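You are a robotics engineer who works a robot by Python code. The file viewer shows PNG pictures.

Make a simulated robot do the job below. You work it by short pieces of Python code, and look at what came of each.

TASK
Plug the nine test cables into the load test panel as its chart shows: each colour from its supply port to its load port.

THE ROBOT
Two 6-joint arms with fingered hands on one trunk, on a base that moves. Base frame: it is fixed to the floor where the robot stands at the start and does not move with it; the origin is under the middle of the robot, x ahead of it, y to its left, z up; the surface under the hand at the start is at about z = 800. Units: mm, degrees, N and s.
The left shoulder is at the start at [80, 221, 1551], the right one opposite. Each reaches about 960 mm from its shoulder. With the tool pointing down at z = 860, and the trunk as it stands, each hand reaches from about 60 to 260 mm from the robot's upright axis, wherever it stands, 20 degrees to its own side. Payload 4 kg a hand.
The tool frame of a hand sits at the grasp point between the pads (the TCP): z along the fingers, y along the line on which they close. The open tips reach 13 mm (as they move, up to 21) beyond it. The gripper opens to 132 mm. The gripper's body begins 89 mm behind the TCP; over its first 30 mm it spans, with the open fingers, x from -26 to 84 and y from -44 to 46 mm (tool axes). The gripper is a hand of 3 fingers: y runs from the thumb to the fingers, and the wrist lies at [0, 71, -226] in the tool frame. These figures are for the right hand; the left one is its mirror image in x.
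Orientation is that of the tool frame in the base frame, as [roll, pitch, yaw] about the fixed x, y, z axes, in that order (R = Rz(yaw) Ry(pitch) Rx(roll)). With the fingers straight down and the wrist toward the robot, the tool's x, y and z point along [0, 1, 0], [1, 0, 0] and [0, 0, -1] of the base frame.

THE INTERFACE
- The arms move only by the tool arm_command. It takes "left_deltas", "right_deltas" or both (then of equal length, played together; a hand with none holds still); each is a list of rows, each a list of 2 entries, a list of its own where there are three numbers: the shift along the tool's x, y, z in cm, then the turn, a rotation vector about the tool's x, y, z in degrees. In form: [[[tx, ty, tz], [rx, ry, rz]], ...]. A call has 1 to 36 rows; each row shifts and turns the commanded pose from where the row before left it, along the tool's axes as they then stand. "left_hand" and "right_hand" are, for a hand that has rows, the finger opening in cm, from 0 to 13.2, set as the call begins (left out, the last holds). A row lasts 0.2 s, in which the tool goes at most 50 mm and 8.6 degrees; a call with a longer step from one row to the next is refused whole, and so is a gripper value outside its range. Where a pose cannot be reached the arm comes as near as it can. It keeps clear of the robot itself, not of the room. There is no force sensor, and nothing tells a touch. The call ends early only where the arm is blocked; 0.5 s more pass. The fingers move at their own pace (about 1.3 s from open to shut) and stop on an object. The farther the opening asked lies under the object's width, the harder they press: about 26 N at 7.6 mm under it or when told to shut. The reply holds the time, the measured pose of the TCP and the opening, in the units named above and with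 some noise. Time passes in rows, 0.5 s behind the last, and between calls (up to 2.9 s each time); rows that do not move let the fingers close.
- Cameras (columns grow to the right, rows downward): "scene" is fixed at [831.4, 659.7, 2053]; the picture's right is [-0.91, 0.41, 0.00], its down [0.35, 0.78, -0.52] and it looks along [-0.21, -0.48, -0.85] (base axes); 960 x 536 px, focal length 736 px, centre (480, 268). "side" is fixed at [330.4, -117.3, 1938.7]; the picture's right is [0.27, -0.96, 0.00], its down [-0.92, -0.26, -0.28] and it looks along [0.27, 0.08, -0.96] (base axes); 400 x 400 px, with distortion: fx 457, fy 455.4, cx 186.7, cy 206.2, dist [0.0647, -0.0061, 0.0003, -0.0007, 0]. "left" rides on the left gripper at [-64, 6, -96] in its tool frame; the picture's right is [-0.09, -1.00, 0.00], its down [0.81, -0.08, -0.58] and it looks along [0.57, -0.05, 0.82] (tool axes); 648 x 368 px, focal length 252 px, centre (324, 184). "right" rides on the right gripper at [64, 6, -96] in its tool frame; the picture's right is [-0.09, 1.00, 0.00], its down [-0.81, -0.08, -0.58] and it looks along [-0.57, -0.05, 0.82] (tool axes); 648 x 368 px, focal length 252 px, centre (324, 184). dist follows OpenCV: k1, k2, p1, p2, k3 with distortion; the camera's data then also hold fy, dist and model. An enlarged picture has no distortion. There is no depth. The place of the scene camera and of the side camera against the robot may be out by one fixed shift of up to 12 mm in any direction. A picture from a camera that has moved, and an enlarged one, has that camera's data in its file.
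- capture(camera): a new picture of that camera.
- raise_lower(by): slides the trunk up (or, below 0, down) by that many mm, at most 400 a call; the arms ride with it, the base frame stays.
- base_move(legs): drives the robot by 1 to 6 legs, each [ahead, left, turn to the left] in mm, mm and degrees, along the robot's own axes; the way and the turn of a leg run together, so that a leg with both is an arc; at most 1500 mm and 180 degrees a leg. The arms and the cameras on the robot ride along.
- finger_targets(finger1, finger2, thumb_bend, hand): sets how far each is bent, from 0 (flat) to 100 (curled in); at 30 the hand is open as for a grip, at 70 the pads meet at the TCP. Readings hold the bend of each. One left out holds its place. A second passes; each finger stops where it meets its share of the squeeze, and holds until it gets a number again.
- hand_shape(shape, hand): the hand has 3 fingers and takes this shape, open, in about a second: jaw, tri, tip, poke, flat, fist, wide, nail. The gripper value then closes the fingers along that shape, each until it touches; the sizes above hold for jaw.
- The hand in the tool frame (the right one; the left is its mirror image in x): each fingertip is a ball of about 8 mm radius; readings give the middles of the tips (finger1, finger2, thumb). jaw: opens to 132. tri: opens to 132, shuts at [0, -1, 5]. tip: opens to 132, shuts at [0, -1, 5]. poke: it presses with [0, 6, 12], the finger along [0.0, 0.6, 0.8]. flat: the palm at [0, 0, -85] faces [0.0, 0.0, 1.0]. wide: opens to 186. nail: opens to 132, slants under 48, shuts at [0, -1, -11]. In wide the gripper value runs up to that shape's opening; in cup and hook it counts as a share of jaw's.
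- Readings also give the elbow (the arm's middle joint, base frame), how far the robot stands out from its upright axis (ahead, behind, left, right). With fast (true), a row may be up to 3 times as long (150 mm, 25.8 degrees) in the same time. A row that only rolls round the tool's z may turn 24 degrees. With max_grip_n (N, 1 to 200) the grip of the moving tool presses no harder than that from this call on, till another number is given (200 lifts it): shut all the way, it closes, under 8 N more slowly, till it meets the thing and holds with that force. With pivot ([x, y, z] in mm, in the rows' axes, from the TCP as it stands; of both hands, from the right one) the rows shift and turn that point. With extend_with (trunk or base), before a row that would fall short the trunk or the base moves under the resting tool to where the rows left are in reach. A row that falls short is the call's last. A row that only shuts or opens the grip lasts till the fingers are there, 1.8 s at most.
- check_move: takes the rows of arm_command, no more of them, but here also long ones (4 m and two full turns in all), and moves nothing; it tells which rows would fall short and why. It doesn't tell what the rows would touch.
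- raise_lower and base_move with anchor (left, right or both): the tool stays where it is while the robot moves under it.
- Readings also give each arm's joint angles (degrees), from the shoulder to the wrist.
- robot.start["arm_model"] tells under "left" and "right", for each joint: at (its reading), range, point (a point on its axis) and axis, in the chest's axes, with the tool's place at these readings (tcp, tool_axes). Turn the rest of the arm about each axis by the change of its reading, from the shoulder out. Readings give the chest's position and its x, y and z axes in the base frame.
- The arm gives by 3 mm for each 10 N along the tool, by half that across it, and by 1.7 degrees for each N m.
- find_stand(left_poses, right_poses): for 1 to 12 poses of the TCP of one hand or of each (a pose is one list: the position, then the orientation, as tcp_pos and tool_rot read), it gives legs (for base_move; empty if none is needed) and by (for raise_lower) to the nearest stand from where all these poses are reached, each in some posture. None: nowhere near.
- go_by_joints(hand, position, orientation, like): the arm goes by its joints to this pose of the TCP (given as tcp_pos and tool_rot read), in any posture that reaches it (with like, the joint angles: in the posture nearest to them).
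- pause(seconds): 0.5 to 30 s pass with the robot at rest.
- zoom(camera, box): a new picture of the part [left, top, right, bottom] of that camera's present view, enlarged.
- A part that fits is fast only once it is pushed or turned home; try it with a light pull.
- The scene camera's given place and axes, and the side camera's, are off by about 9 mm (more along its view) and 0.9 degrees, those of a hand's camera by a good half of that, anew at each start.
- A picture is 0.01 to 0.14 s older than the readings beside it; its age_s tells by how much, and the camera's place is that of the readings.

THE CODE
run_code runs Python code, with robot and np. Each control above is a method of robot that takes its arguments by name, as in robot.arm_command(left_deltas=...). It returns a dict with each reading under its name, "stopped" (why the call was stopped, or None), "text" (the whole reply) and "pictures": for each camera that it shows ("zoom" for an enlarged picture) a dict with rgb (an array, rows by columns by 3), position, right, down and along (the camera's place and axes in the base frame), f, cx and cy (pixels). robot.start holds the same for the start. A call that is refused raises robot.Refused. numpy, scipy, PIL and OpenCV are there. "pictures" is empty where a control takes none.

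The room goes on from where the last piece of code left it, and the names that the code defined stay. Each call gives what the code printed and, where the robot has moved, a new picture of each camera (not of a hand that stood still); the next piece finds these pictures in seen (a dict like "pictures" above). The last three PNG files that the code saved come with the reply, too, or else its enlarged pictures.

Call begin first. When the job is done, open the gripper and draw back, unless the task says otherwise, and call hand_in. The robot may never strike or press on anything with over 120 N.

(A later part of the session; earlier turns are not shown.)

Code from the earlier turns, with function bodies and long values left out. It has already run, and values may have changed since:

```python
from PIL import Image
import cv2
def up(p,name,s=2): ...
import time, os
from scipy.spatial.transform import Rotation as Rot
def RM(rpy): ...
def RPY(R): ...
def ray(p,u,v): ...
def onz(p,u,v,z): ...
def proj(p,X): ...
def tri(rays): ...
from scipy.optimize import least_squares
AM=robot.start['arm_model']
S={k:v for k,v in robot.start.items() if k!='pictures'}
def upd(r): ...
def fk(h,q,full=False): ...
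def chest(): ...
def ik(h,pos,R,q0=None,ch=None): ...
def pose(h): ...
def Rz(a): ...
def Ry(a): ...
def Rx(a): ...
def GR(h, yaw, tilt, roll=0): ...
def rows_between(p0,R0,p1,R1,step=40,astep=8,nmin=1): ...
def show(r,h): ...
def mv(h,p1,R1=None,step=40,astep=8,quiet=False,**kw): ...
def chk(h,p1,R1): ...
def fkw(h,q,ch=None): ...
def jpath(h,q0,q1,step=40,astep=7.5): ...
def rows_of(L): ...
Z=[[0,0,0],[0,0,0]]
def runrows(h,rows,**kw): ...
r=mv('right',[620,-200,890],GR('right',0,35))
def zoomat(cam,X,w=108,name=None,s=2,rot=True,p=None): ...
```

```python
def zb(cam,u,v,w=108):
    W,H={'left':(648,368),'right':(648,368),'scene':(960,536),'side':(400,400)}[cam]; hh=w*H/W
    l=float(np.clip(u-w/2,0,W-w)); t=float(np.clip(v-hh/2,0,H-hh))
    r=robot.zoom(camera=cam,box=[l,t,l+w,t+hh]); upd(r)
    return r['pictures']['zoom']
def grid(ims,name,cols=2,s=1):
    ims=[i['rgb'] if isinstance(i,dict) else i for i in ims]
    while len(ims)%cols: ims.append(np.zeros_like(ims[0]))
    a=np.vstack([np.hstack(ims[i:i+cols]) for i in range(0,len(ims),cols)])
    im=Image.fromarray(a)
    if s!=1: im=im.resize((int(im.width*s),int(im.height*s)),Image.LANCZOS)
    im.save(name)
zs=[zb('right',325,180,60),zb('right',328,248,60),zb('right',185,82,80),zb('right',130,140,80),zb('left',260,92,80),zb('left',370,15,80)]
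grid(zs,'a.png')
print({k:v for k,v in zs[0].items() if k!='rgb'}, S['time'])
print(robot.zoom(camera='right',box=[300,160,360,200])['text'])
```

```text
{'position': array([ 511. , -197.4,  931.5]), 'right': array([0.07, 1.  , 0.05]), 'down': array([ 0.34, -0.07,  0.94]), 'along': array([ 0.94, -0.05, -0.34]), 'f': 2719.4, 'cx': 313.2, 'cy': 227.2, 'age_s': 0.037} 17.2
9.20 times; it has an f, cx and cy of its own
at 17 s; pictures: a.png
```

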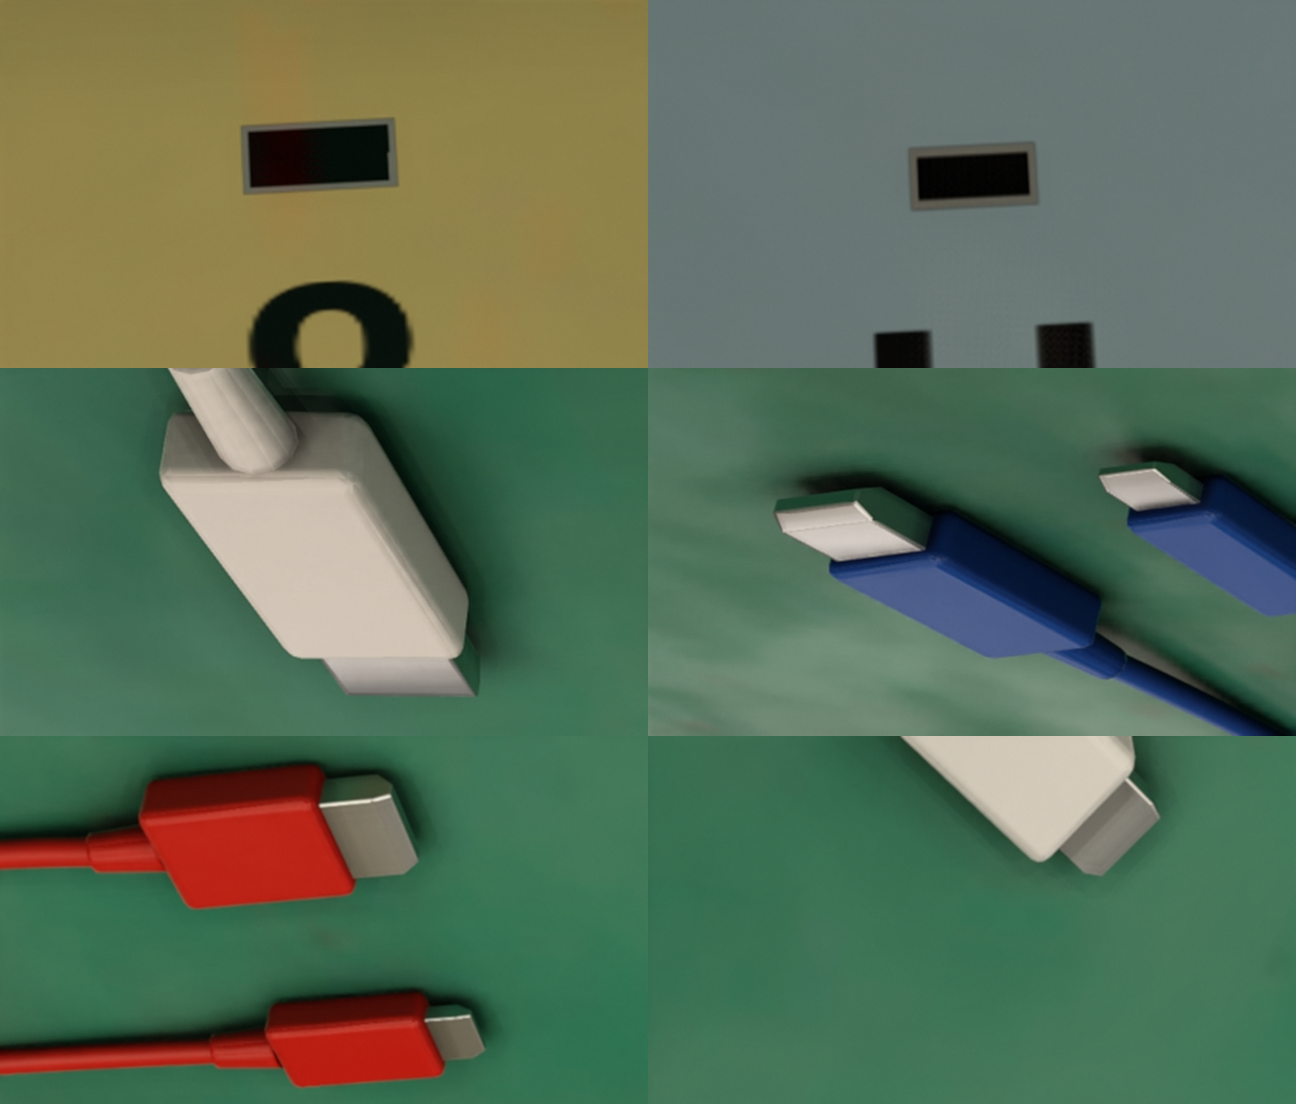

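```python
t0=time.time()
for i in range(4):
    r=robot.capture(camera='right'); p=r['pictures']['right']; print(list(r.keys()),p['position'],p['along']*100,r.get('time'))
print(time.time()-t0)
for i in range(5):
    r=upd(robot.pause(seconds=0.5)); print(r['right_tcp_pos'],r['right_tool_rot'],r['right_joint angles'],r['chest position'])
print(time.time()-t0)
ims=[]
for sh,w in (('tip',2),('nail',3),('nail',1.2)):
    r=upd(robot.hand_shape(shape=sh,hand='right'))
    r=upd(robot.arm_command(right_deltas=[Z],right_hand=w)); print(sh,w,r['right_grip_width'],r['right_fingertips'],r['right_bend'])
    ims.append(zb('right',324,170,220))
r=upd(robot.hand_shape(shape='tri',hand='right'))
r=upd(robot.arm_command(right_deltas=[Z],right_hand=2)); print(r['right_grip_width'],r['right_fingertips'],r['right_bend'])
ims.append(zb('right',324,170,220))
grid(ims,'a.png')
print(time.time()-t0)
```

```text
['stopped', 'text', 'taken', 'pictures'] [ 511.  -197.4  931.5] [ 93.72  -5.29 -34.46] None
['stopped', 'text', 'taken', 'pictures'] [ 511.  -197.4  931.5] [ 93.72  -5.29 -34.46] None
['stopped', 'text', 'taken', 'pictures'] [ 511.  -197.4  931.5] [ 93.72  -5.29 -34.46] None
['stopped', 'text', 'taken', 'pictures'] [ 511.  -197.4  931.5] [ 93.72  -5.29 -34.46] None
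2.855853796005249
[619.5, -201.4, 888.5] [-179.8, 34.8, -179.7] [-12.5, 7.4, 0.0, 104.1, -46.4, -87.7, -72.9] [3.8, 0.2, 1352.3]
[619.5, -201.3, 888.5] [-179.8, 34.8, -179.7] [-12.5, 7.4, 0.0, 104.1, -46.4, -87.7, -72.9] [3.8, 0.2, 1352.3]
[619.5, -201.3, 888.5] [-179.8, 34.8, -179.7] [-12.5, 7.4, 0.0, 104.1, -46.4, -87.7, -72.9] [3.8, 0.2, 1352.3]
[619.5, -201.3, 888.4] [-179.8, 34.8, -179.7] [-12.5, 7.4, 0.0, 104.1, -46.4, -87.7, -72.9] [3.8, 0.2, 1352.3]
[619.5, -201.3, 888.4] [-179.8, 34.8, -179.7] [-12.5, 7.4, 0.0, 104.1, -46.4, -87.7, -72.9] [3.8, 0.2, 1352.3]
4.847130298614502
tip 2 20.6 [[12.3, 17.2, 5.2], [-12.4, 18.6, 4.9], [0.0, -19.0, 3.9]] [64.0, 64.0, 64.0]
nail 3 29.3 [[12.1, 22.3, -10.9], [-12.0, 22.3, -10.8], [0.8, -23.1, -11.8]] [66.0, 66.0, 48.0]
nail 1.2 10.9 [[12.2, 12.4, -11.8], [-11.7, 13.0, -12.2], [0.1, -13.0, -12.7]] [73.0, 73.0, 54.0]
18.5 [[11.9, 14.1, 4.0], [-11.5, 14.9, 3.1], [0.0, -14.2, 2.6]] [66.0, 66.0, 65.0]
17.524720668792725
at 33 s; pictures: scene, right, side, a.png
```

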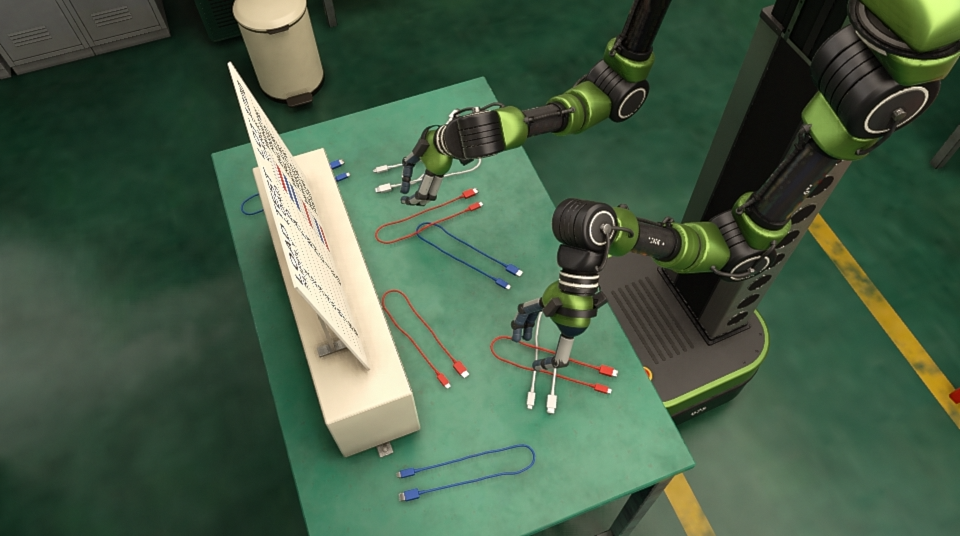

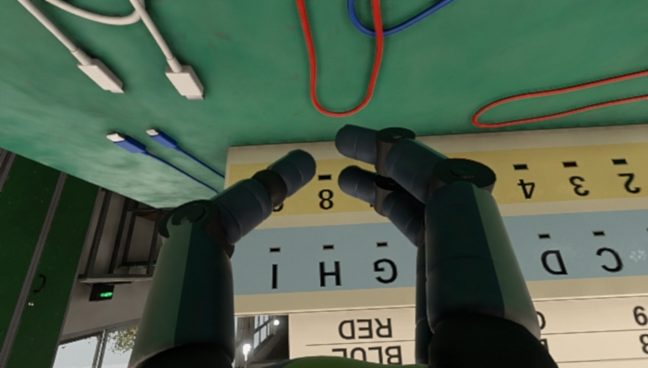

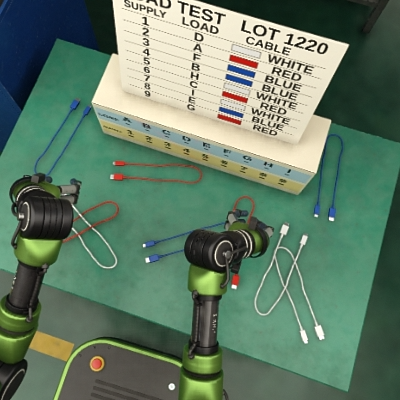

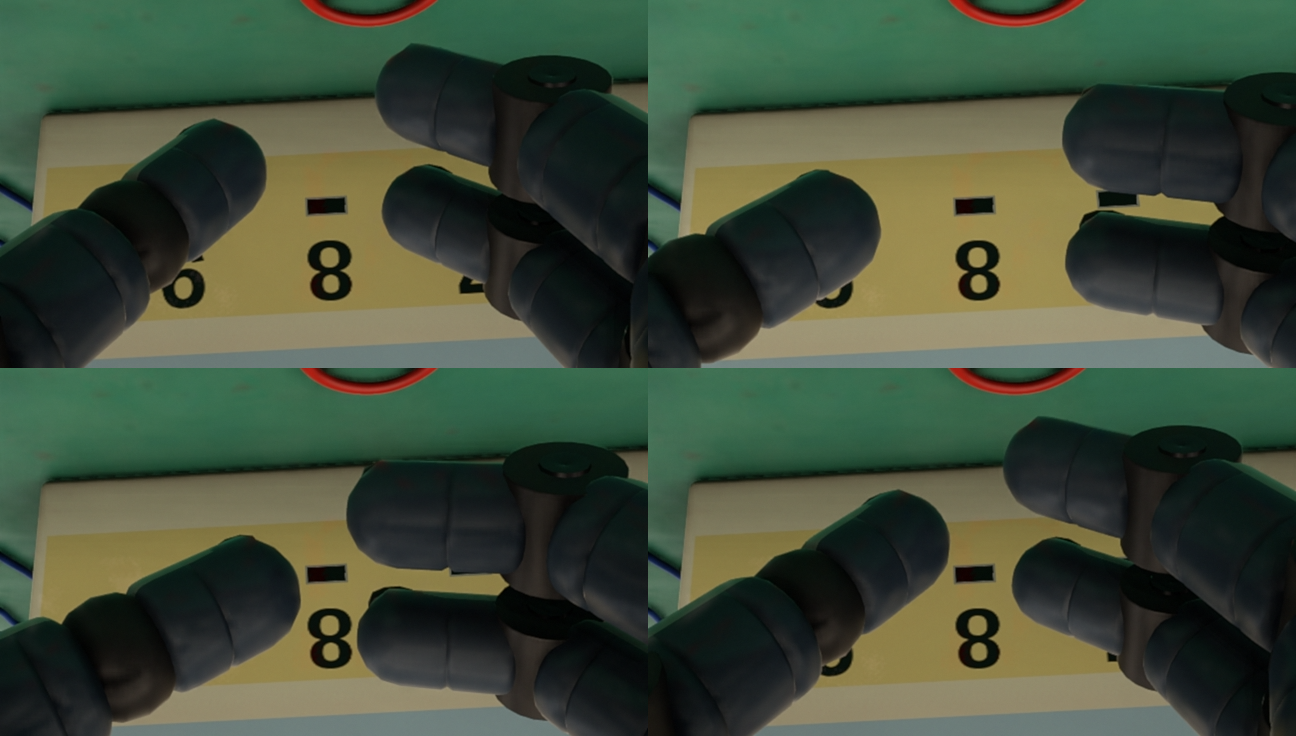

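```python
upd(robot.hand_shape(shape='jaw',hand='right'));upd(robot.hand_shape(shape='jaw',hand='left'))
def cap(cam):
    p=robot.capture(camera=cam)['pictures'][cam]
    return p
r=mv('right',[600,-150,900],GR('right',0,35))
p1=cap('right');up(p1,'a.png')
r=mv('right',[620,-50,930],GR('right',-15,25))
p2=cap('right');up(p2,'b.png')
print(p1['position'],p2['position'])
```

```text
t 36.1 right [ 599.2 -150.   901.6] [179.8  35.1 179.9] w 131.6 stop None
 t 37.2 right [618.4 -63.9 925.4] [-180.    26.5  167.1] w 131.6 stop None
[ 493.3 -145.9  943.9] [523.1 -37.3 982.7]
at 37 s; pictures: scene, right, left, side, a.png, b.png
```

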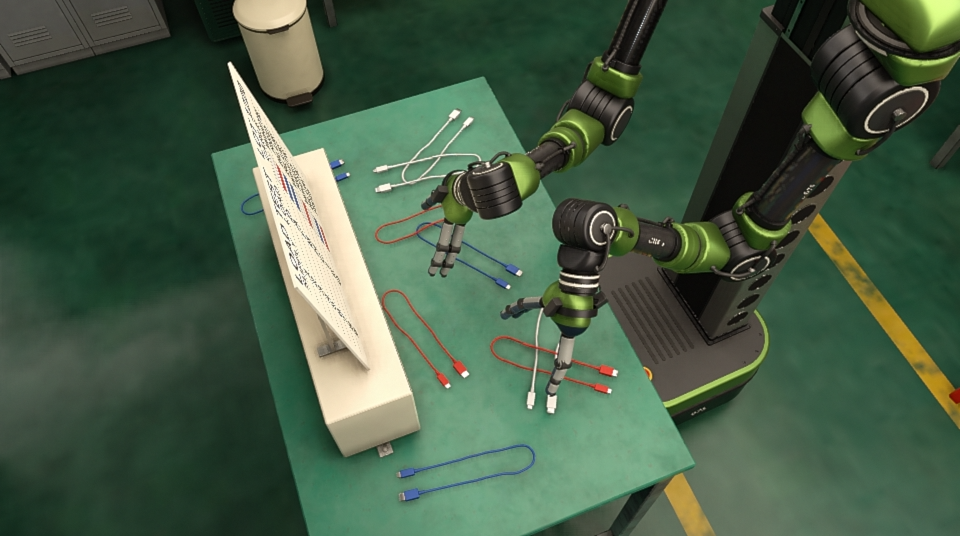

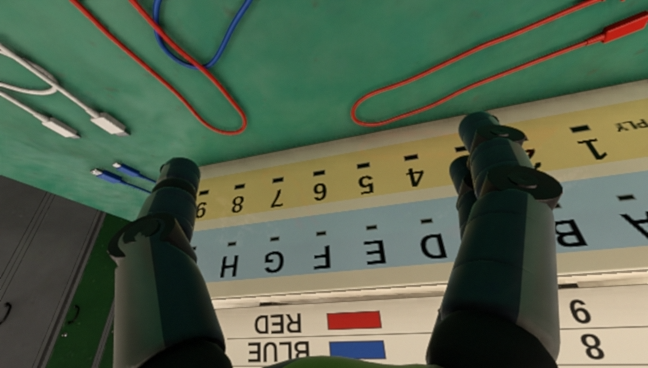

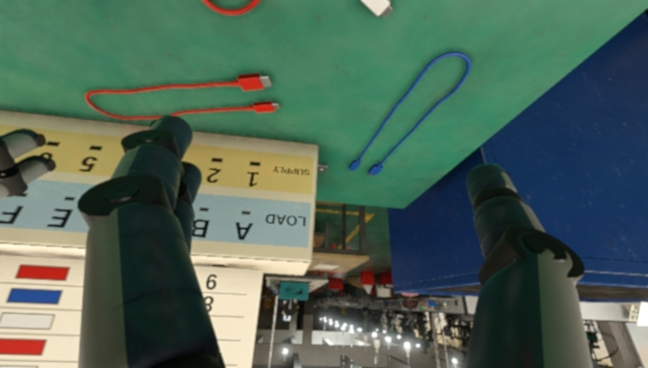

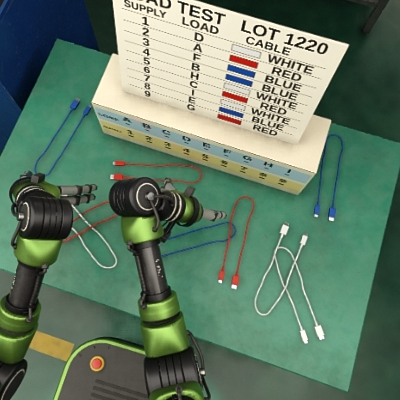

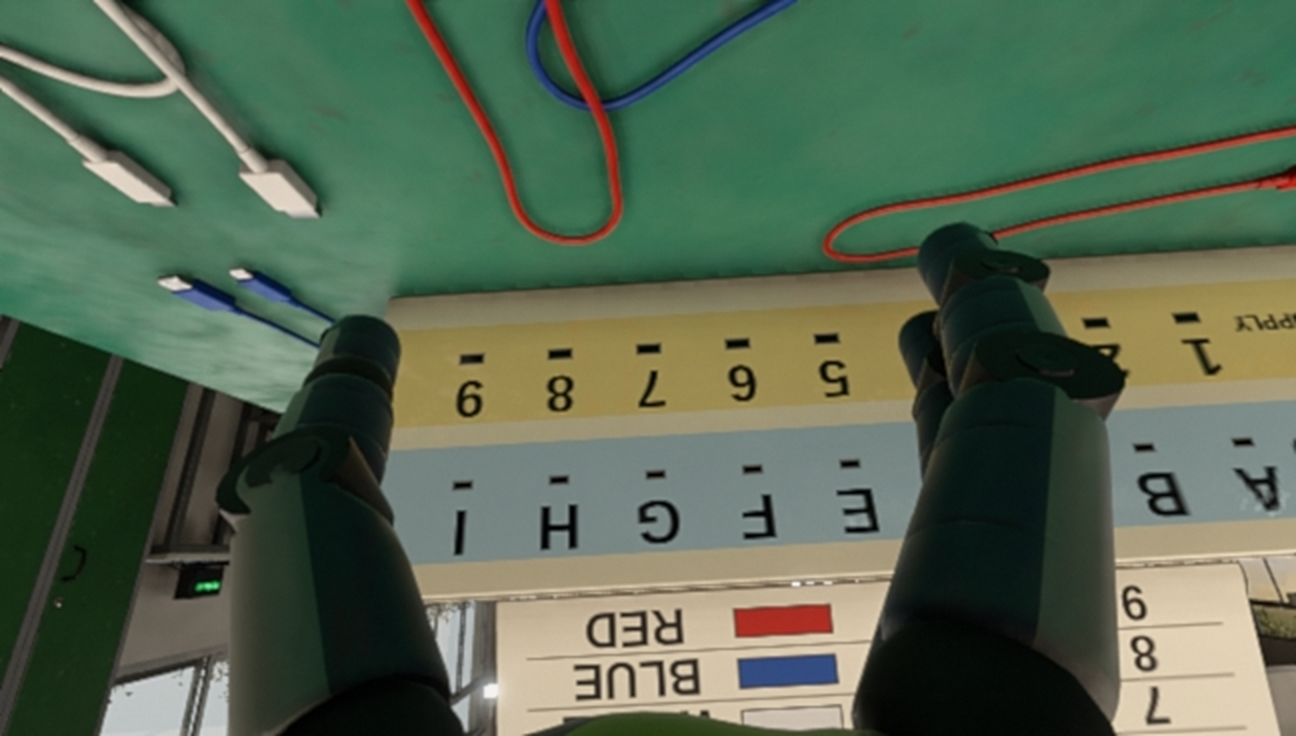

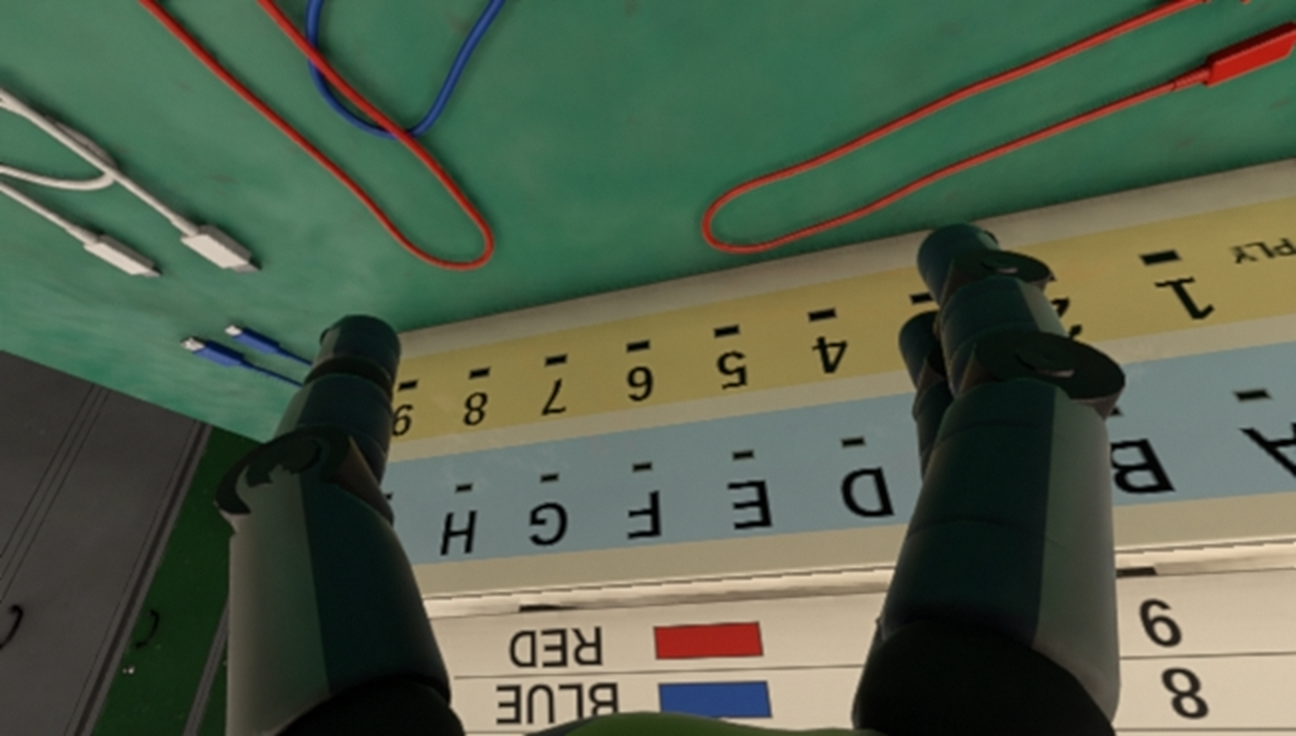

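```python
print(r['text'])
m={'8':((560,354),(480,373)),'7':((649,349),(556,359)),'5':((827,338),(727,330)),'1':((1186,317),(1160,257)),'H':((559,480),(463,488)),'E':((850,464),(743,455)),'A':((1243,442),(1253,395))}
for k,(a,b) in m.items(): print(k,tri([ray(p1,a[0]/2,a[1]/2),ray(p2,b[0]/2,b[1]/2)]))
```

```text
time: 37.2
left_tcp_pos: [562.6, 230.2, 958.6]
left_tool_rot: [-180.0, -29.8, 0.0]
left_grip_width: 131.7
left_shape: jaw
left_bend: [30.0, 30.0, 30.0]
left_fingertips: [[-12.5, 73.3, 4.5], [11.8, 73.0, 4.8], [-0.6, -75.4, 3.5]]
left_joint angles: [-9.6, 5.8, 0.0, 120.6, -45.3, -100.2, -88.5]
left_elbow: [158.1, 210.3, 985.3]
right_tcp_pos: [618.4, -63.9, 925.4]
right_tool_rot: [-180.0, 26.5, 167.1]
right_grip_width: 131.6
right_shape: jaw
right_bend: [30.0, 30.0, 30.0]
right_fingertips: [[11.6, 74.2, 6.4], [-12.2, 73.7, 5.3], [0.5, -75.5, 4.2]]
right_joint angles: [-28.6, 24.3, 0.0, 89.1, -51.5, -115.3, -61.1]
right_elbow: [245.5, -130.5, 1029.8]
right hand out of reach, approached as far as the arm can: row 3 (row 3: joint 5 at its end (1 is at the shoulder); short by 16.0 mm and 3.0 degrees)
right joints allow a turn about the tool's z of: [0.0, -110.0]
trunk travel left (down, up): [-603.0, 237.0]
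robot x, y, heading: [0.9, -1.4, -0.1]
stands out: [660.0, 290.0, 316.0, 318.0]
chest position: [3.8, 0.4, 1352.3]
chest axes: [[1.0, -0.0001, -0.0022], [0.0001, 1.0, -0.0002], [0.0022, 0.0002, 1.0]]
8 (array([ 747.52, -208.59,  838.81]), [0.9, 0.9])
7 (array([ 749.1 , -159.34,  839.12]), [1.12, 1.12])
5 (array([756.04, -61.17, 838.27]), [0.93, 0.93])
1 (array([768.74, 138.24, 837.71]), [0.66, 0.66])
H (array([ 745.77, -208.37,  907.99]), [0.42, 0.42])
E (array([756.42, -61.71, 907.78]), [0.57, 0.57])
A (array([769.69, 138.8 , 907.7 ]), [0.57, 0.57])
at 37 s; pictures: none, as the robot has not moved
```

```python
PAN=dict(o=np.array([756.,-61.,838.5]),R=Rz(-3.2),sp=49.8,dz=69.5)
NAMES=list('123456789')+list('ABCDEFGHI')
def portL(n,P=None):
    P=P or PAN;i=NAMES.index(n); return np.array([0,(4-i%9)*P['sp'],P['dz']*(i//9)])
def portW(n): return PAN['o']+PAN['R']@portL(n)
def ortho(p,c,ax,ay,W,H,res):
    # picture of plane through c; image right=ax, image down=ay
    xs=(np.arange(int(W/res))-(int(W/res)-1)/2)*res; ys=(np.arange(int(H/res))-(int(H/res)-1)/2)*res
    X=np.array(c)+xs[None,:,None]*np.array(ax)+ys[:,None,None]*np.array(ay)
    uv=proj(p,X).astype(np.float32)
    return cv2.remap(p['rgb'],uv[...,0]-0.5,uv[...,1]-0.5,cv2.INTER_CUBIC),X
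def detport(z,c,search=9):
    res=.08
    im,X=ortho(z,c,-PAN['R'][:,1],-PAN['R'][:,2],14+2*search,6+2*search,res)
    g=im.astype(float).mean(2); bg=np.percentile(g,75)
    m=(g<bg*0.42).astype(np.uint8)
    n,lab,st,cen=cv2.connectedComponentsWithStats(m)
    best=None
    for i in range(1,n):
        x,y,w,h,a=st[i]
        if x==0 or y==0 or x+w==m.shape[1] or y+h==m.shape[0]: continue
        if 7.5<w*res<15.5 and 2.3<h*res<7 and a/(w*h)>.8:
            Xc=X[lab==i].mean(0)
            ys,xs=np.nonzero(lab==i)
            best=(Xc,xs.std()*np.sqrt(12)*res,ys.std()*np.sqrt(12)*res)
    return best,im
def normuv(z,X):
    d=X-z['position']; return np.array([d@z['right'],d@z['down']])/(d@z['along'])
def obsports(h,names=None,maxn=8,dbg=None):
    p=cap(h); out={}
    cand=[]
    for n in (names or NAMES):
        u,v=proj(p,portW(n))
        if not(25<u<623 and 15<v<350):continue
        b,_=detport(p,portW(n),7) if False else (None,None)
        # skip when the place is hidden by dark fingers
        pt=p['rgb'][int(v)-7:int(v)+8,int(u)-12:int(u)+13].astype(float).mean(2)
        if np.median(pt)<70: continue
        cand.append((n,u,v))
    if len(cand)>maxn: cand=[cand[i] for i in np.round(np.linspace(0,len(cand)-1,maxn)).astype(int)]
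    for n,u,v in cand:
        z=zb(h,u,v,108); b,im=detport(z,portW(n))
        if dbg is not None: dbg.append(im)
        if b is not None: out[n]=(normuv(z,b[0]),b[1],b[2],b[0]-portW(n))
    return dict(h=h,pose=pose(h),cam={k:v for k,v in p.items() if k!='rgb'},obs=out,q=S[h+'_joint angles'])
d=[];o=obsports('right',dbg=d)
for k,v in o['obs'].items():print(k,v)
grid(d,'a.png',3)
p,R=pose('right');c=o['cam']
print(R.T@(c['position']-p),R.T@c['right']*100,R.T@c['down']*100,R.T@c['along']*100)
```

```text
1 (array([ 1.02, -0.22]), np.float64(13.19180721242167), np.float64(5.5174287981081775), array([-0.02, -0.43, -0.13]))
5 (array([ 0.16, -0.07]), np.float64(13.008730125309146), np.float64(5.47725261207071), array([-0.01, -0.13, -0.41]))
6 (array([-0.02, -0.04]), np.float64(12.975330351522999), np.float64(5.455683812378391), array([ 0.01,  0.17, -0.48]))
8 (array([-0.33,  0.01]), np.float64(12.880485526694176), np.float64(5.453947854484638), array([ 0.07,  1.17, -0.62]))
E (array([0.19, 0.17]), np.float64(9.420927376119714), np.float64(3.445379625192462), array([-0.02, -0.42, -0.52]))
F (array([-0.01,  0.2 ]), np.float64(9.367718983520021), np.float64(3.4629013894144443), array([-0.  , -0.02, -0.67]))
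H (array([-0.37,  0.24]), np.float64(9.282540583787139), np.float64(3.464045514553961), array([ 0.06,  0.99, -0.93]))
[ 62.88   4.65 -95.38] [-9.54 99.54  0.02] [-81.38  -7.78 -57.59] [-57.32  -5.49  81.75]
at 37 s; pictures: a.png
```

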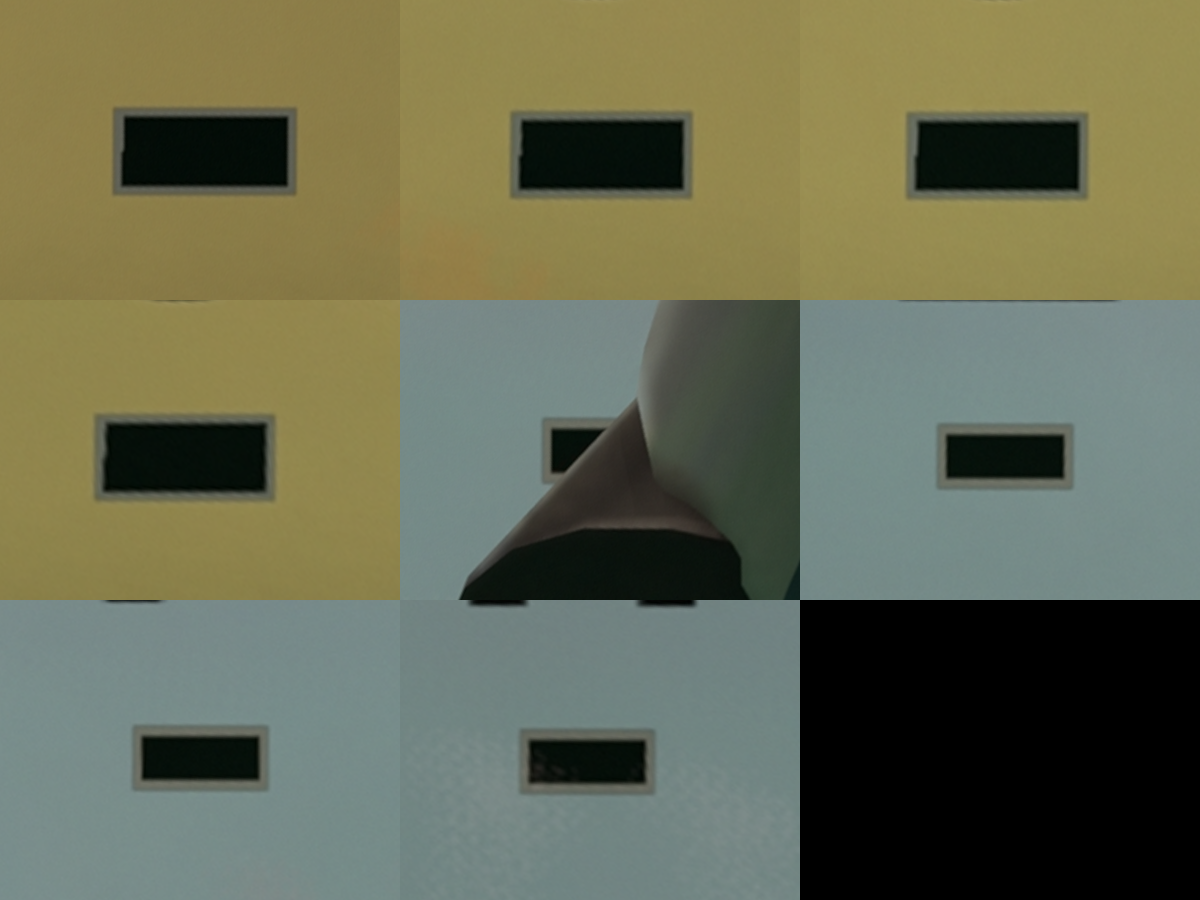

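```python
def shortfall(r):
    return [l for l in r['text'].split('\n') if 'out of reach' in l or 'short' in l or 'block' in l or 'backed' in l]
def pathok(h,p1,R1,margin=2,p0=None,R0=None,q=None,ch=None,n=6):
    if p0 is None:p0,R0=pose(h)
    q=np.array(S[h+'_joint angles'] if q is None else q); rg=np.array(AM[h]['range']); idx=[0,1,3,4,5,6]
    rv=Rot.from_matrix(R0.T@R1).as_rotvec()
    for i in range(1,n+1):
        q,e=ik(h,p0+(np.array(p1)-p0)*i/n,R0@Rot.from_rotvec(rv*i/n).as_matrix(),q,ch)
        if e>1: return False,q
    return bool(np.all(q[idx]>rg[idx,0]+margin)&np.all(q[idx]<rg[idx,1]-margin)&(q[3]>20)),q
def mv(h,p1,R1=None,step=40,astep=8,quiet=False,**kw):
    p0,R0=pose(h)
    if R1 is None:R1=R0
    rows=rows_between(p0,R0,np.array(p1,float),R1,step,astep)
    if 'w' in kw: kw[h+'_hand']=kw.pop('w')/10
    for i in range(0,len(rows),36):
        r=upd(robot.arm_command(**{h+'_deltas':rows[i:i+36]},**kw))
        if r['stopped'] or shortfall(r): print('!!',r['stopped'],shortfall(r));break
    if not quiet or r['stopped']: show(r,h)
    return r
mv('left',[560,360,980],GR('left',0,35))
mv('right',[600,-150,920],GR('right',0,35))
CAL=[o]
rng=np.random.default_rng(1)
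def calib(h,N):
    sg=1 if h=='right' else -1;k=0
    while k<N:
        y=rng.uniform(-290,-20) if h=='right' else rng.uniform(-40,200)
        pos=np.array([rng.uniform(570,660),y,rng.uniform(880,970)])
        R=GR(h,sg*rng.uniform(-15,35),rng.uniform(10,55),rng.uniform(-28,28))
        tips=[pos+R@np.array([a,b,13]) for a in(-28,28) for b in(-84,84)]
        if min(t[2] for t in tips)<850 or max(t[0] for t in tips)>705: continue
        if (pos+R@[0,71,-226])[0]>690: continue
        if not pathok(h,pos,R,4)[0]: continue
        mv(h,pos,R,quiet=True); upd(robot.pause(seconds=0.5))
        o=obsports(h,maxn=7); CAL.append(o);k+=1
        p,R=pose(h);c=o['cam']
        print(p,list(o['obs']),R.T@(c['position']-p),R.T@c['along']*100)
calib('right',12)
```

```text
t 39.0 left [560.2 361.  980.8] [179.9 -34.8  -0.1] w 131.7 stop None
 t 40.1 right [ 600.4 -150.   918.3] [ 179.9   34.8 -179.8] w 131.6 stop None
[608.1 -66.7 930.4] ['1', '4', '6', '9', 'D', 'F', 'I'] [ 62.8    4.71 -96.52] [-57.19  -5.12  81.87]
[ 640.5 -199.7  906.1] ['2', '6', '8', 'C', 'G', 'I'] [ 64.43   4.4  -98.46] [-57.37  -5.47  81.73]
[ 592.7 -237.   948.5] ['1', '4', '6', '9', 'C', 'F', 'I'] [ 62.88   4.75 -97.09] [-57.15  -5.36  81.89]
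[634.6 -27.7 929.8] ['1', '3', '5', 'B', 'D', 'F'] [ 63.89   4.08 -96.74] [-57.25  -5.3   81.83]
[ 581.3 -151.1  934.6] ['6', 'A', 'C', 'E', 'H'] [ 64.47   6.08 -98.2 ] [-57.21  -5.24  81.86]
[ 617.6 -280.5  921.6] ['5', '6', '8', '9', 'E', 'H', 'I'] [ 62.59   4.6  -97.16] [-57.13  -5.47  81.89]
[ 592.7 -127.7  955.4] ['3', '5', '7', 'D', 'F', 'H'] [ 64.5    3.54 -97.9 ] [-57.41  -5.49  81.68]
[ 643.8 -252.2  941.8] ['7', '9', 'E', 'G', 'I'] [ 65.09   5.75 -97.03] [-57.14  -5.34  81.9 ]
[ 576.5 -239.1  957.2] ['2', '4', '7', 'D', 'F', 'I'] [ 63.99   6.05 -97.88] [-57.29  -5.26  81.8 ]
[ 570.7 -215.6  938.3] ['5', '7', '9', 'E', 'G', 'I'] [ 64.19   5.63 -97.  ] [-57.31  -4.93  81.8 ]
[ 627.1 -231.3  951.8] ['4', '7', '9', 'D', 'G', 'I'] [ 64.37   4.96 -97.94] [-57.25  -5.53  81.81]
[608.1 -48.2 932.7] ['1', '3', '6', 'A', 'C', 'E', 'H'] [ 61.73   6.86 -94.86] [-57.24  -5.29  81.82]
at 65 s; pictures: scene, right, left, side, 187_zoom.png, 188_zoom.png, 189_zoom.png
```

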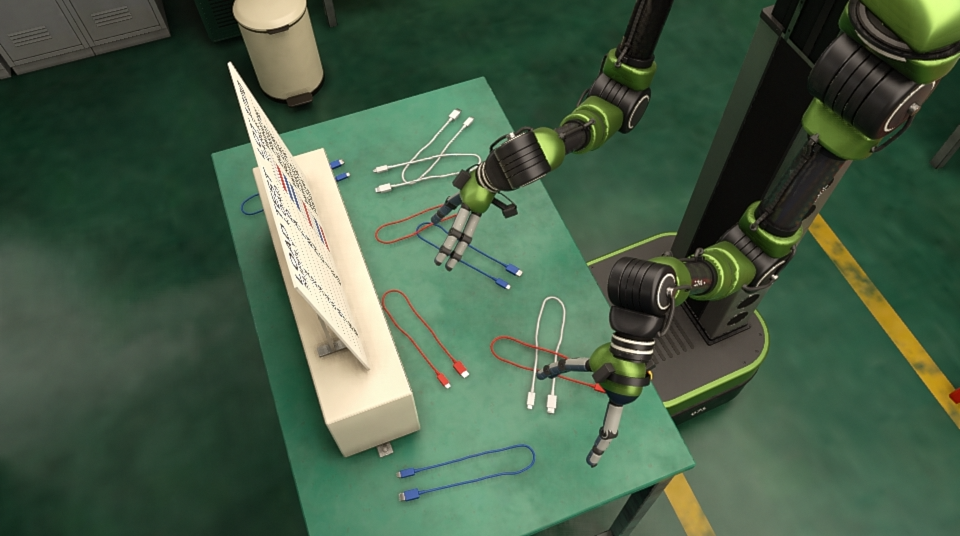

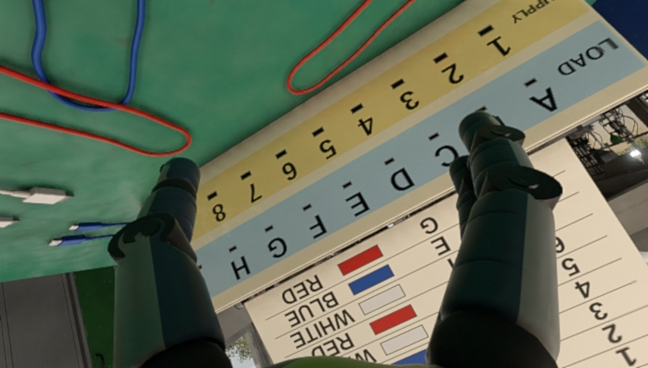

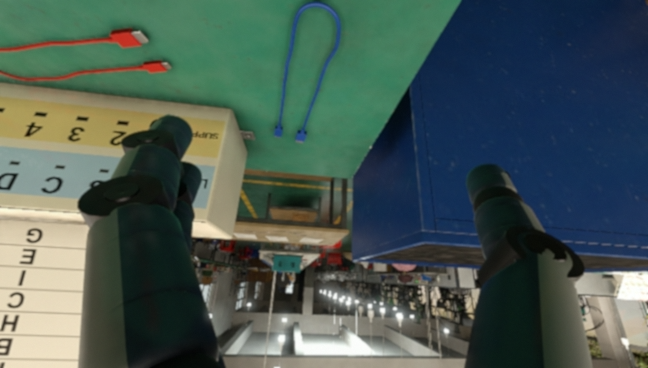

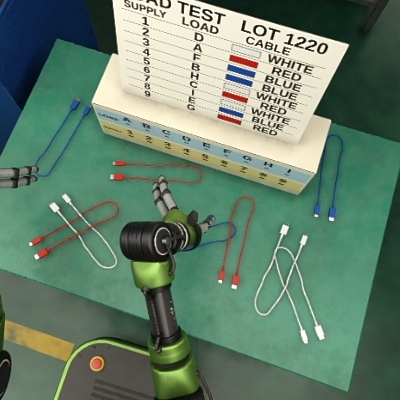

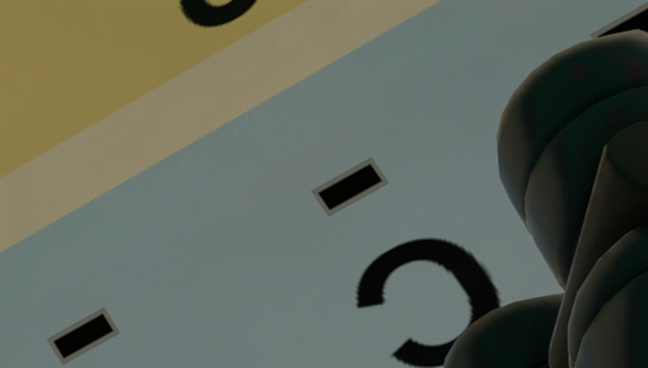

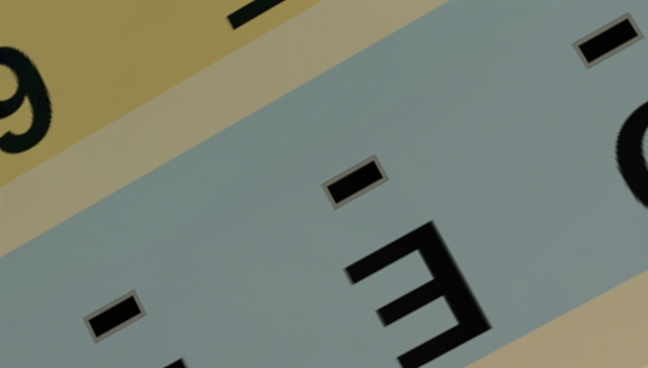

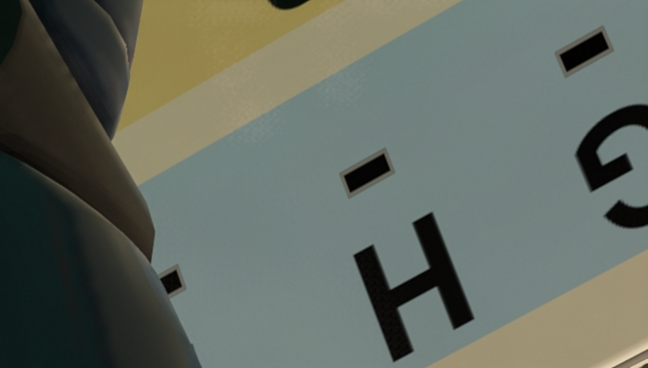

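```python
mv('right',[600,-150,960],GR('right',0,40));mv('right',[570,-380,980],GR('right',0,35))
mv('left',[600,150,930],GR('left',0,35))
calib('left',12)
def camRT(c):
    M=np.array([c['right'],c['down'],c['along']]).T
    U,_,Vt=np.linalg.svd(M); return np.array(c['position'],float),U@Vt
def fit(src):
    def res(x):
        P=dict(o=x[:3],R=Rot.from_rotvec(x[3:6]).as_matrix(),sp=x[6],dz=x[7]);out=[]
        for o in CAL:
            k=8 if o['h']=='right' else 14
            if src=='cam': p,R=camRT(o['cam'])
            else:
                p,R=o['pose'];t0,R0=NOM[o['h']];p,R=p+R@t0,R@R0
            p=p+R@x[k:k+3];R=R@Rot.from_rotvec(x[k+3:k+6]).as_matrix()
            for n,v in o['obs'].items():
                d=R.T@(P['o']+P['R']@portL(n,P)-p); out+=list((d[:2]/d[2]-v[0])*d[2])
        return np.array(out)
    s=least_squares(res,np.r_[PAN['o'],0,0,-.055,50,70,np.zeros(12)],loss='soft_l1',f_scale=.5,x_scale='jac')
    print(src,'rms',np.sqrt(np.mean(s.fun**2)),np.abs(s.fun).max(),'\n',s.x[:3],np.degrees(s.x[3:6]),s.x[6:8],'\n',s.x[8:11],np.degrees(s.x[11:14]),s.x[14:17],np.degrees(s.x[17:20]))
    return s
NOM={}
for h in('right','left'):
    ts=[];Rs=[]
    for o in CAL:
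        if o['h']!=h:continue
        p,R=o['pose'];c,C=camRT(o['cam']);ts.append(R.T@(c-p));Rs.append(R.T@C)
    NOM[h]=(np.mean(ts,0),Rot.from_matrix(Rs).mean().as_matrix());print(h,NOM[h][0],np.std(ts,0))
s1=fit('cam');s2=fit('tcp')
Image.fromarray(np.zeros((8,8,3),np.uint8)).save('a.png')
```

```text
t 66.0 right [ 600.4 -150.2  960. ] [-179.9   40.1  180. ] w 131.6 stop None
 t 67.8 right [ 569.8 -379.8  980.4] [-180.    35.2 -179.8] w 131.6 stop None
 t 69.7 left [599.2 150.8 927.2] [-179.8  -35.2   -0.1] w 131.7 stop None
[649.9 159.9 939.9] ['1', '2', '4', 'A', 'B', 'D', 'E'] [-64.61   6.53 -95.82] [57.39 -5.3  81.72]
[574.8 159.4 955.9] ['1', '3', '7', 'B', 'C', 'F'] [-64.87   6.28 -96.08] [57.3 -5.  81.8]
[627.2 -16.5 914.8] ['1', '3', '6', '8', 'C', 'F', 'H'] [-63.35   7.27 -96.5 ] [57.23 -5.23 81.84]
[627.8 168.8 951.8] ['1', '3', '5', '7', 'B', 'E', 'G'] [-63.26   5.77 -95.8 ] [57.08 -5.17 81.95]
[591.9 199.2 903.1] ['1', 'A', 'C'] [-65.84   6.54 -97.64] [57.25 -5.28 81.82]
[581.6 130.  914.9] ['1', '3', '7', '9', 'A', 'C', 'H'] [-64.75   7.95 -97.52] [57.09 -5.3  81.93]
[645.8  99.3 944.3] ['1', '3', '5', '7', 'B', 'D', 'G'] [-62.92   6.4  -96.66] [57.31 -5.31 81.78]
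[639.1 193.5 951.6] ['1', '3', 'B'] [-62.82   7.42 -98.03] [57.12 -5.35 81.91]
[641.   81.5 905.5] ['1', '3', '5', '7', 'B', 'D', 'F'] [-64.23   8.09 -96.53] [57.23 -5.51 81.82]
[604.8 192.2 907.6] ['1', '3', '4', 'B', 'C'] [-62.74   8.13 -96.7 ] [57.41 -5.07 81.73]
[631.7 108.6 927.7] ['1', '2', '3', '6', 'A', 'B', 'C'] [-63.4    8.64 -95.97] [57.11 -5.34 81.91]
[661.8   9.  947.8] ['3', '6', '8', 'B', 'E', 'H'] [-64.72   8.04 -96.49] [57.46 -5.54 81.65]
right [ 63.68   5.08 -97.09] [0.95 0.89 1.02]
left [-63.96   7.25 -96.65] [0.96 0.89 0.7 ]
cam rms 0.6146851248931221 2.5005578321873667 
 [752.53 -59.97 845.26] [-0.15 -0.08 -2.76] [50.04 70.13] 
 [-0.14  4.48 -9.55] [-0.18 -0.12 -0.35] [-6.47  3.43 -1.45] [ 0.85  0.11 -0.05]
tcp rms 0.5150037804868951 2.3048140860198605 
 [753.07 -58.7  846.48] [-0.    0.02 -2.78] [49.99 69.84] 
 [-0.25  4.87 -8.19] [-0.24  0.15 -0.16] [-4.48  3.7  -0.77] [ 0.54 -0.11  0.19]
at 96 s; pictures: scene, right, left, side, a.png
```

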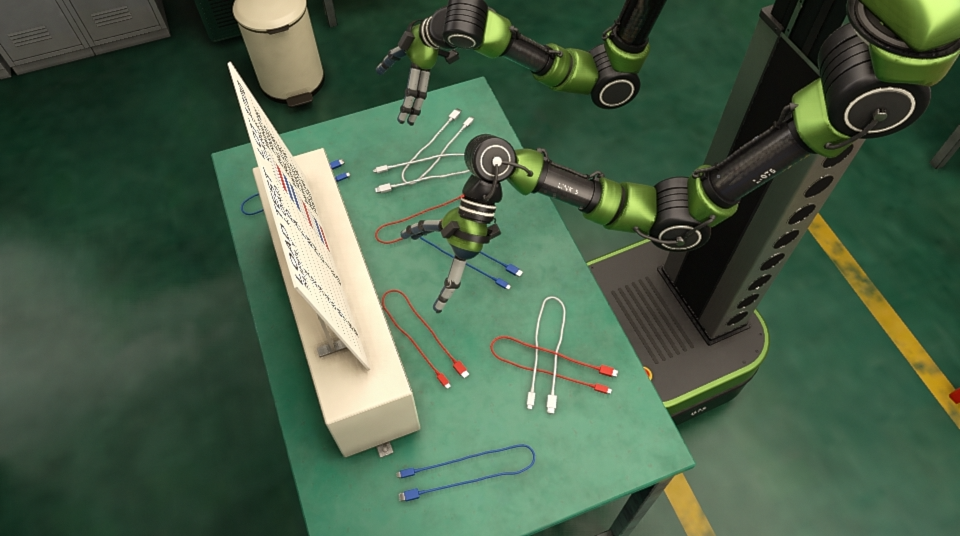

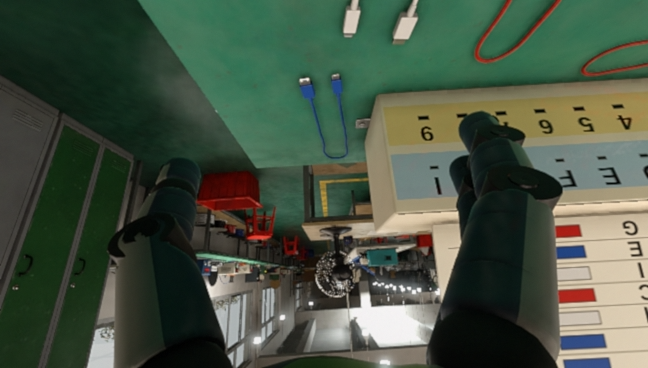

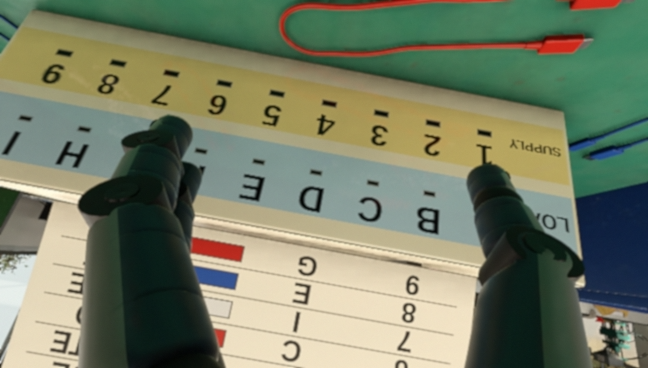

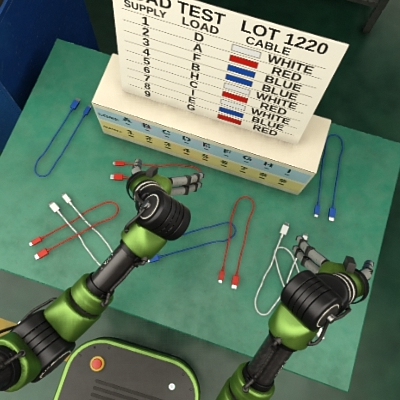

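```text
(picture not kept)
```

```python
PAN=dict(o=np.array([752.8,-59.3,846.]),R=Rz(-2.77),sp=50.,dz=70.)
def pnp(obs,p0,R0,prior=None):
    # camera pose in world given PAN
    def res(x):
        p=p0+x[:3];R=Rot.from_rotvec(x[3:]).as_matrix()@R0;out=[]
        for n,v in obs.items():
            d=R.T@(portW(n)-p); out+=list((d[:2]/d[2]-v[0])*1500/0.3)
        if prior: out+=list(x[:3]/prior[0])+list(np.degrees(x[3:])/prior[1])
        return np.array(out)
    s=least_squares(res,np.zeros(6),x_scale=[1,1,1,.003,.003,.003])
    return p0+s.x[:3],Rot.from_rotvec(s.x[3:]).as_matrix()@R0,s
def tcp_of(o):
    p,R=o['pose'];c,C=camRT(o['cam']);t0,R0=NOM[o['h']]
    R2=C@R0.T; Rm=Rot.from_matrix([R,R2]).mean().as_matrix()
    return (p+c-Rm@t0)/2,Rm
for o in CAL:
    p,R,s=pnp(o['obs'],*camRT(o['cam']));o['pnp']=(p,R);o['J']=s.jac
    T,RT=tcp_of(o)
    print(o['h'],len(o['obs']),'rms px %.2f'%(0.3*np.sqrt(np.mean(s.fun**2))),RT.T@(p-T),np.sqrt(np.diag(np.linalg.inv(s.jac.T@s.jac)))[:3])
```

```text
right 7 rms px 0.07 [  64.92    5.5  -106.68] [0.18 0.11 0.31]
right 7 rms px 0.07 [  65.72    5.57 -107.06] [0.15 0.1  0.37]
right 6 rms px 0.07 [  65.07    5.3  -106.88] [0.1  0.08 0.15]
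right 7 rms px 0.07 [  64.64    5.46 -107.39] [0.17 0.11 0.28]
right 6 rms px 0.15 [  64.65    5.03 -107.12] [0.16 0.19 0.23]
right 5 rms px 0.07 [  64.77    5.48 -108.18] [0.36 0.23 0.57]
right 7 rms px 0.10 [  64.8     5.36 -107.25] [0.18 0.18 0.21]
right 6 rms px 0.08 [  64.31    4.97 -108.25] [0.23 0.3  0.38]
right 5 rms px 0.07 [  65.3     5.28 -107.64] [0.26 0.16 0.19]
right 6 rms px 0.06 [  65.01    5.47 -107.57] [0.29 0.18 0.4 ]
right 6 rms px 0.05 [  64.97    4.61 -107.06] [0.27 0.36 0.52]
right 6 rms px 0.08 [  64.42    5.27 -107.37] [0.22 0.14 0.19]
right 7 rms px 0.09 [  64.91    4.83 -107.63] [0.1  0.14 0.27]
left 7 rms px 0.04 [-61.62  13.11 -99.85] [0.19 0.18 0.22]
left 6 rms px 0.07 [-61.97  12.78 -98.37] [0.22 0.17 0.35]
left 7 rms px 0.09 [-62.07  12.47 -98.97] [0.12 0.11 0.28]
left 7 rms px 0.05 [ -61.87   13.31 -100.24] [0.18 0.1  0.21]
left 3 rms px 0.00 [-61.54  13.27 -99.91] [0.81 1.5  1.29]
left 7 rms px 0.07 [-62.36  13.38 -98.94] [0.16 0.12 0.29]
left 7 rms px 0.06 [-62.23  13.02 -99.44] [0.14 0.1  0.17]
left 3 rms px 0.00 [-62.32  13.34 -99.36] [0.43 0.49 0.7 ]
left 7 rms px 0.08 [-61.85  13.75 -99.71] [0.13 0.11 0.24]
left 5 rms px 0.01 [-61.62  12.9  -99.69] [0.29 0.31 0.46]
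left 7 rms px 0.06 [-61.4   12.4  -99.64] [0.21 0.13 0.35]
left 6 rms px 0.10 [-62.1   13.35 -99.14] [0.09 0.11 0.15]
at 96 s; pictures: none, as the robot has not moved
```

```python
for o in CAL: o['rel']=(PAN['R'].T@(o['pnp'][0]-PAN['o']),PAN['R'].T@o['pnp'][1])
def res(x):
    Po=x[:3];PR=Rot.from_rotvec(x[3:6]).as_matrix();out=[]
    for o in CAL:
        if len(o['obs'])<5:continue
        k=6 if o['h']=='right' else 12
        c=Po+PR@o['rel'][0];C=PR@o['rel'][1]
        Rm=NOM[o['h']][1]@Rot.from_rotvec(x[k+3:k+6]).as_matrix()
        RT=C@Rm.T;T=c-RT@x[k:k+3]
        T0,R0=tcp_of(o)
        out+=list((T-T0)/.5)+list(Rot.from_matrix(RT@R0.T).as_rotvec(degrees=True)/.12)
    return np.array(out)
s=least_squares(res,np.r_[PAN['o'],0,0,-.048,65,5,-107,0,0,0,-62,13,-99,0,0,0],x_scale='jac')
x=s.x;sd=np.sqrt(np.diag(np.linalg.inv(s.jac.T@s.jac)))
print(x[:3],np.degrees(x[3:6]),x[6:9],np.degrees(x[9:12]),x[12:15],np.degrees(x[15:]));print(sd)
print(np.sqrt((s.fun.reshape(-1,6)**2).mean(0)))
PAN['o']=x[:3].copy();PAN['R']=Rz(np.degrees(x[5]))
HE={'right':(x[6:9].copy(),NOM['right'][1]@Rot.from_rotvec(x[9:12]).as_matrix()),'left':(x[12:15].copy(),NOM['left'][1]@Rot.from_rotvec(x[15:18]).as_matrix())}
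def withpose(z,p,R):
    z=dict(z);z['position']=np.array(p);z['right'],z['down'],z['along']=R.T;return z
def toolcam(h,z): return withpose(z,*HE[h])
upd(robot.arm_command(left_deltas=[Z],right_deltas=[Z],left_hand=1.5,right_hand=1.5))
ims=[]
for h in('right','left'):
    z=zb(h,324,160,200);zt=toolcam(h,z);im=z['rgb'].copy()
    for t in S[h+'_fingertips']:
        u,v=proj(zt,t);rr=8*zt['f']/np.linalg.norm(np.array(t)-zt['position'])
        cv2.circle(im,(int(u),int(v)),int(rr),(255,0,0),1)
    ims.append(im)
grid(ims,'a.png',1,2)
```

```text
[752.77 -59.05 845.97] [-0.    0.01 -2.8 ] [  64.92    5.6  -107.36] [-0.18 -0.08 -0.17] [-61.88  12.69 -99.4 ] [0.49 0.06 0.16]
[0.36 0.33 0.41 0.   0.   0.   0.38 0.38 0.4  0.   0.   0.   0.42 0.39 0.44 0.   0.   0.  ]
[0.57 0.6  0.95 0.34 0.33 0.39]
at 99 s; pictures: scene, right, left, side, a.png
```

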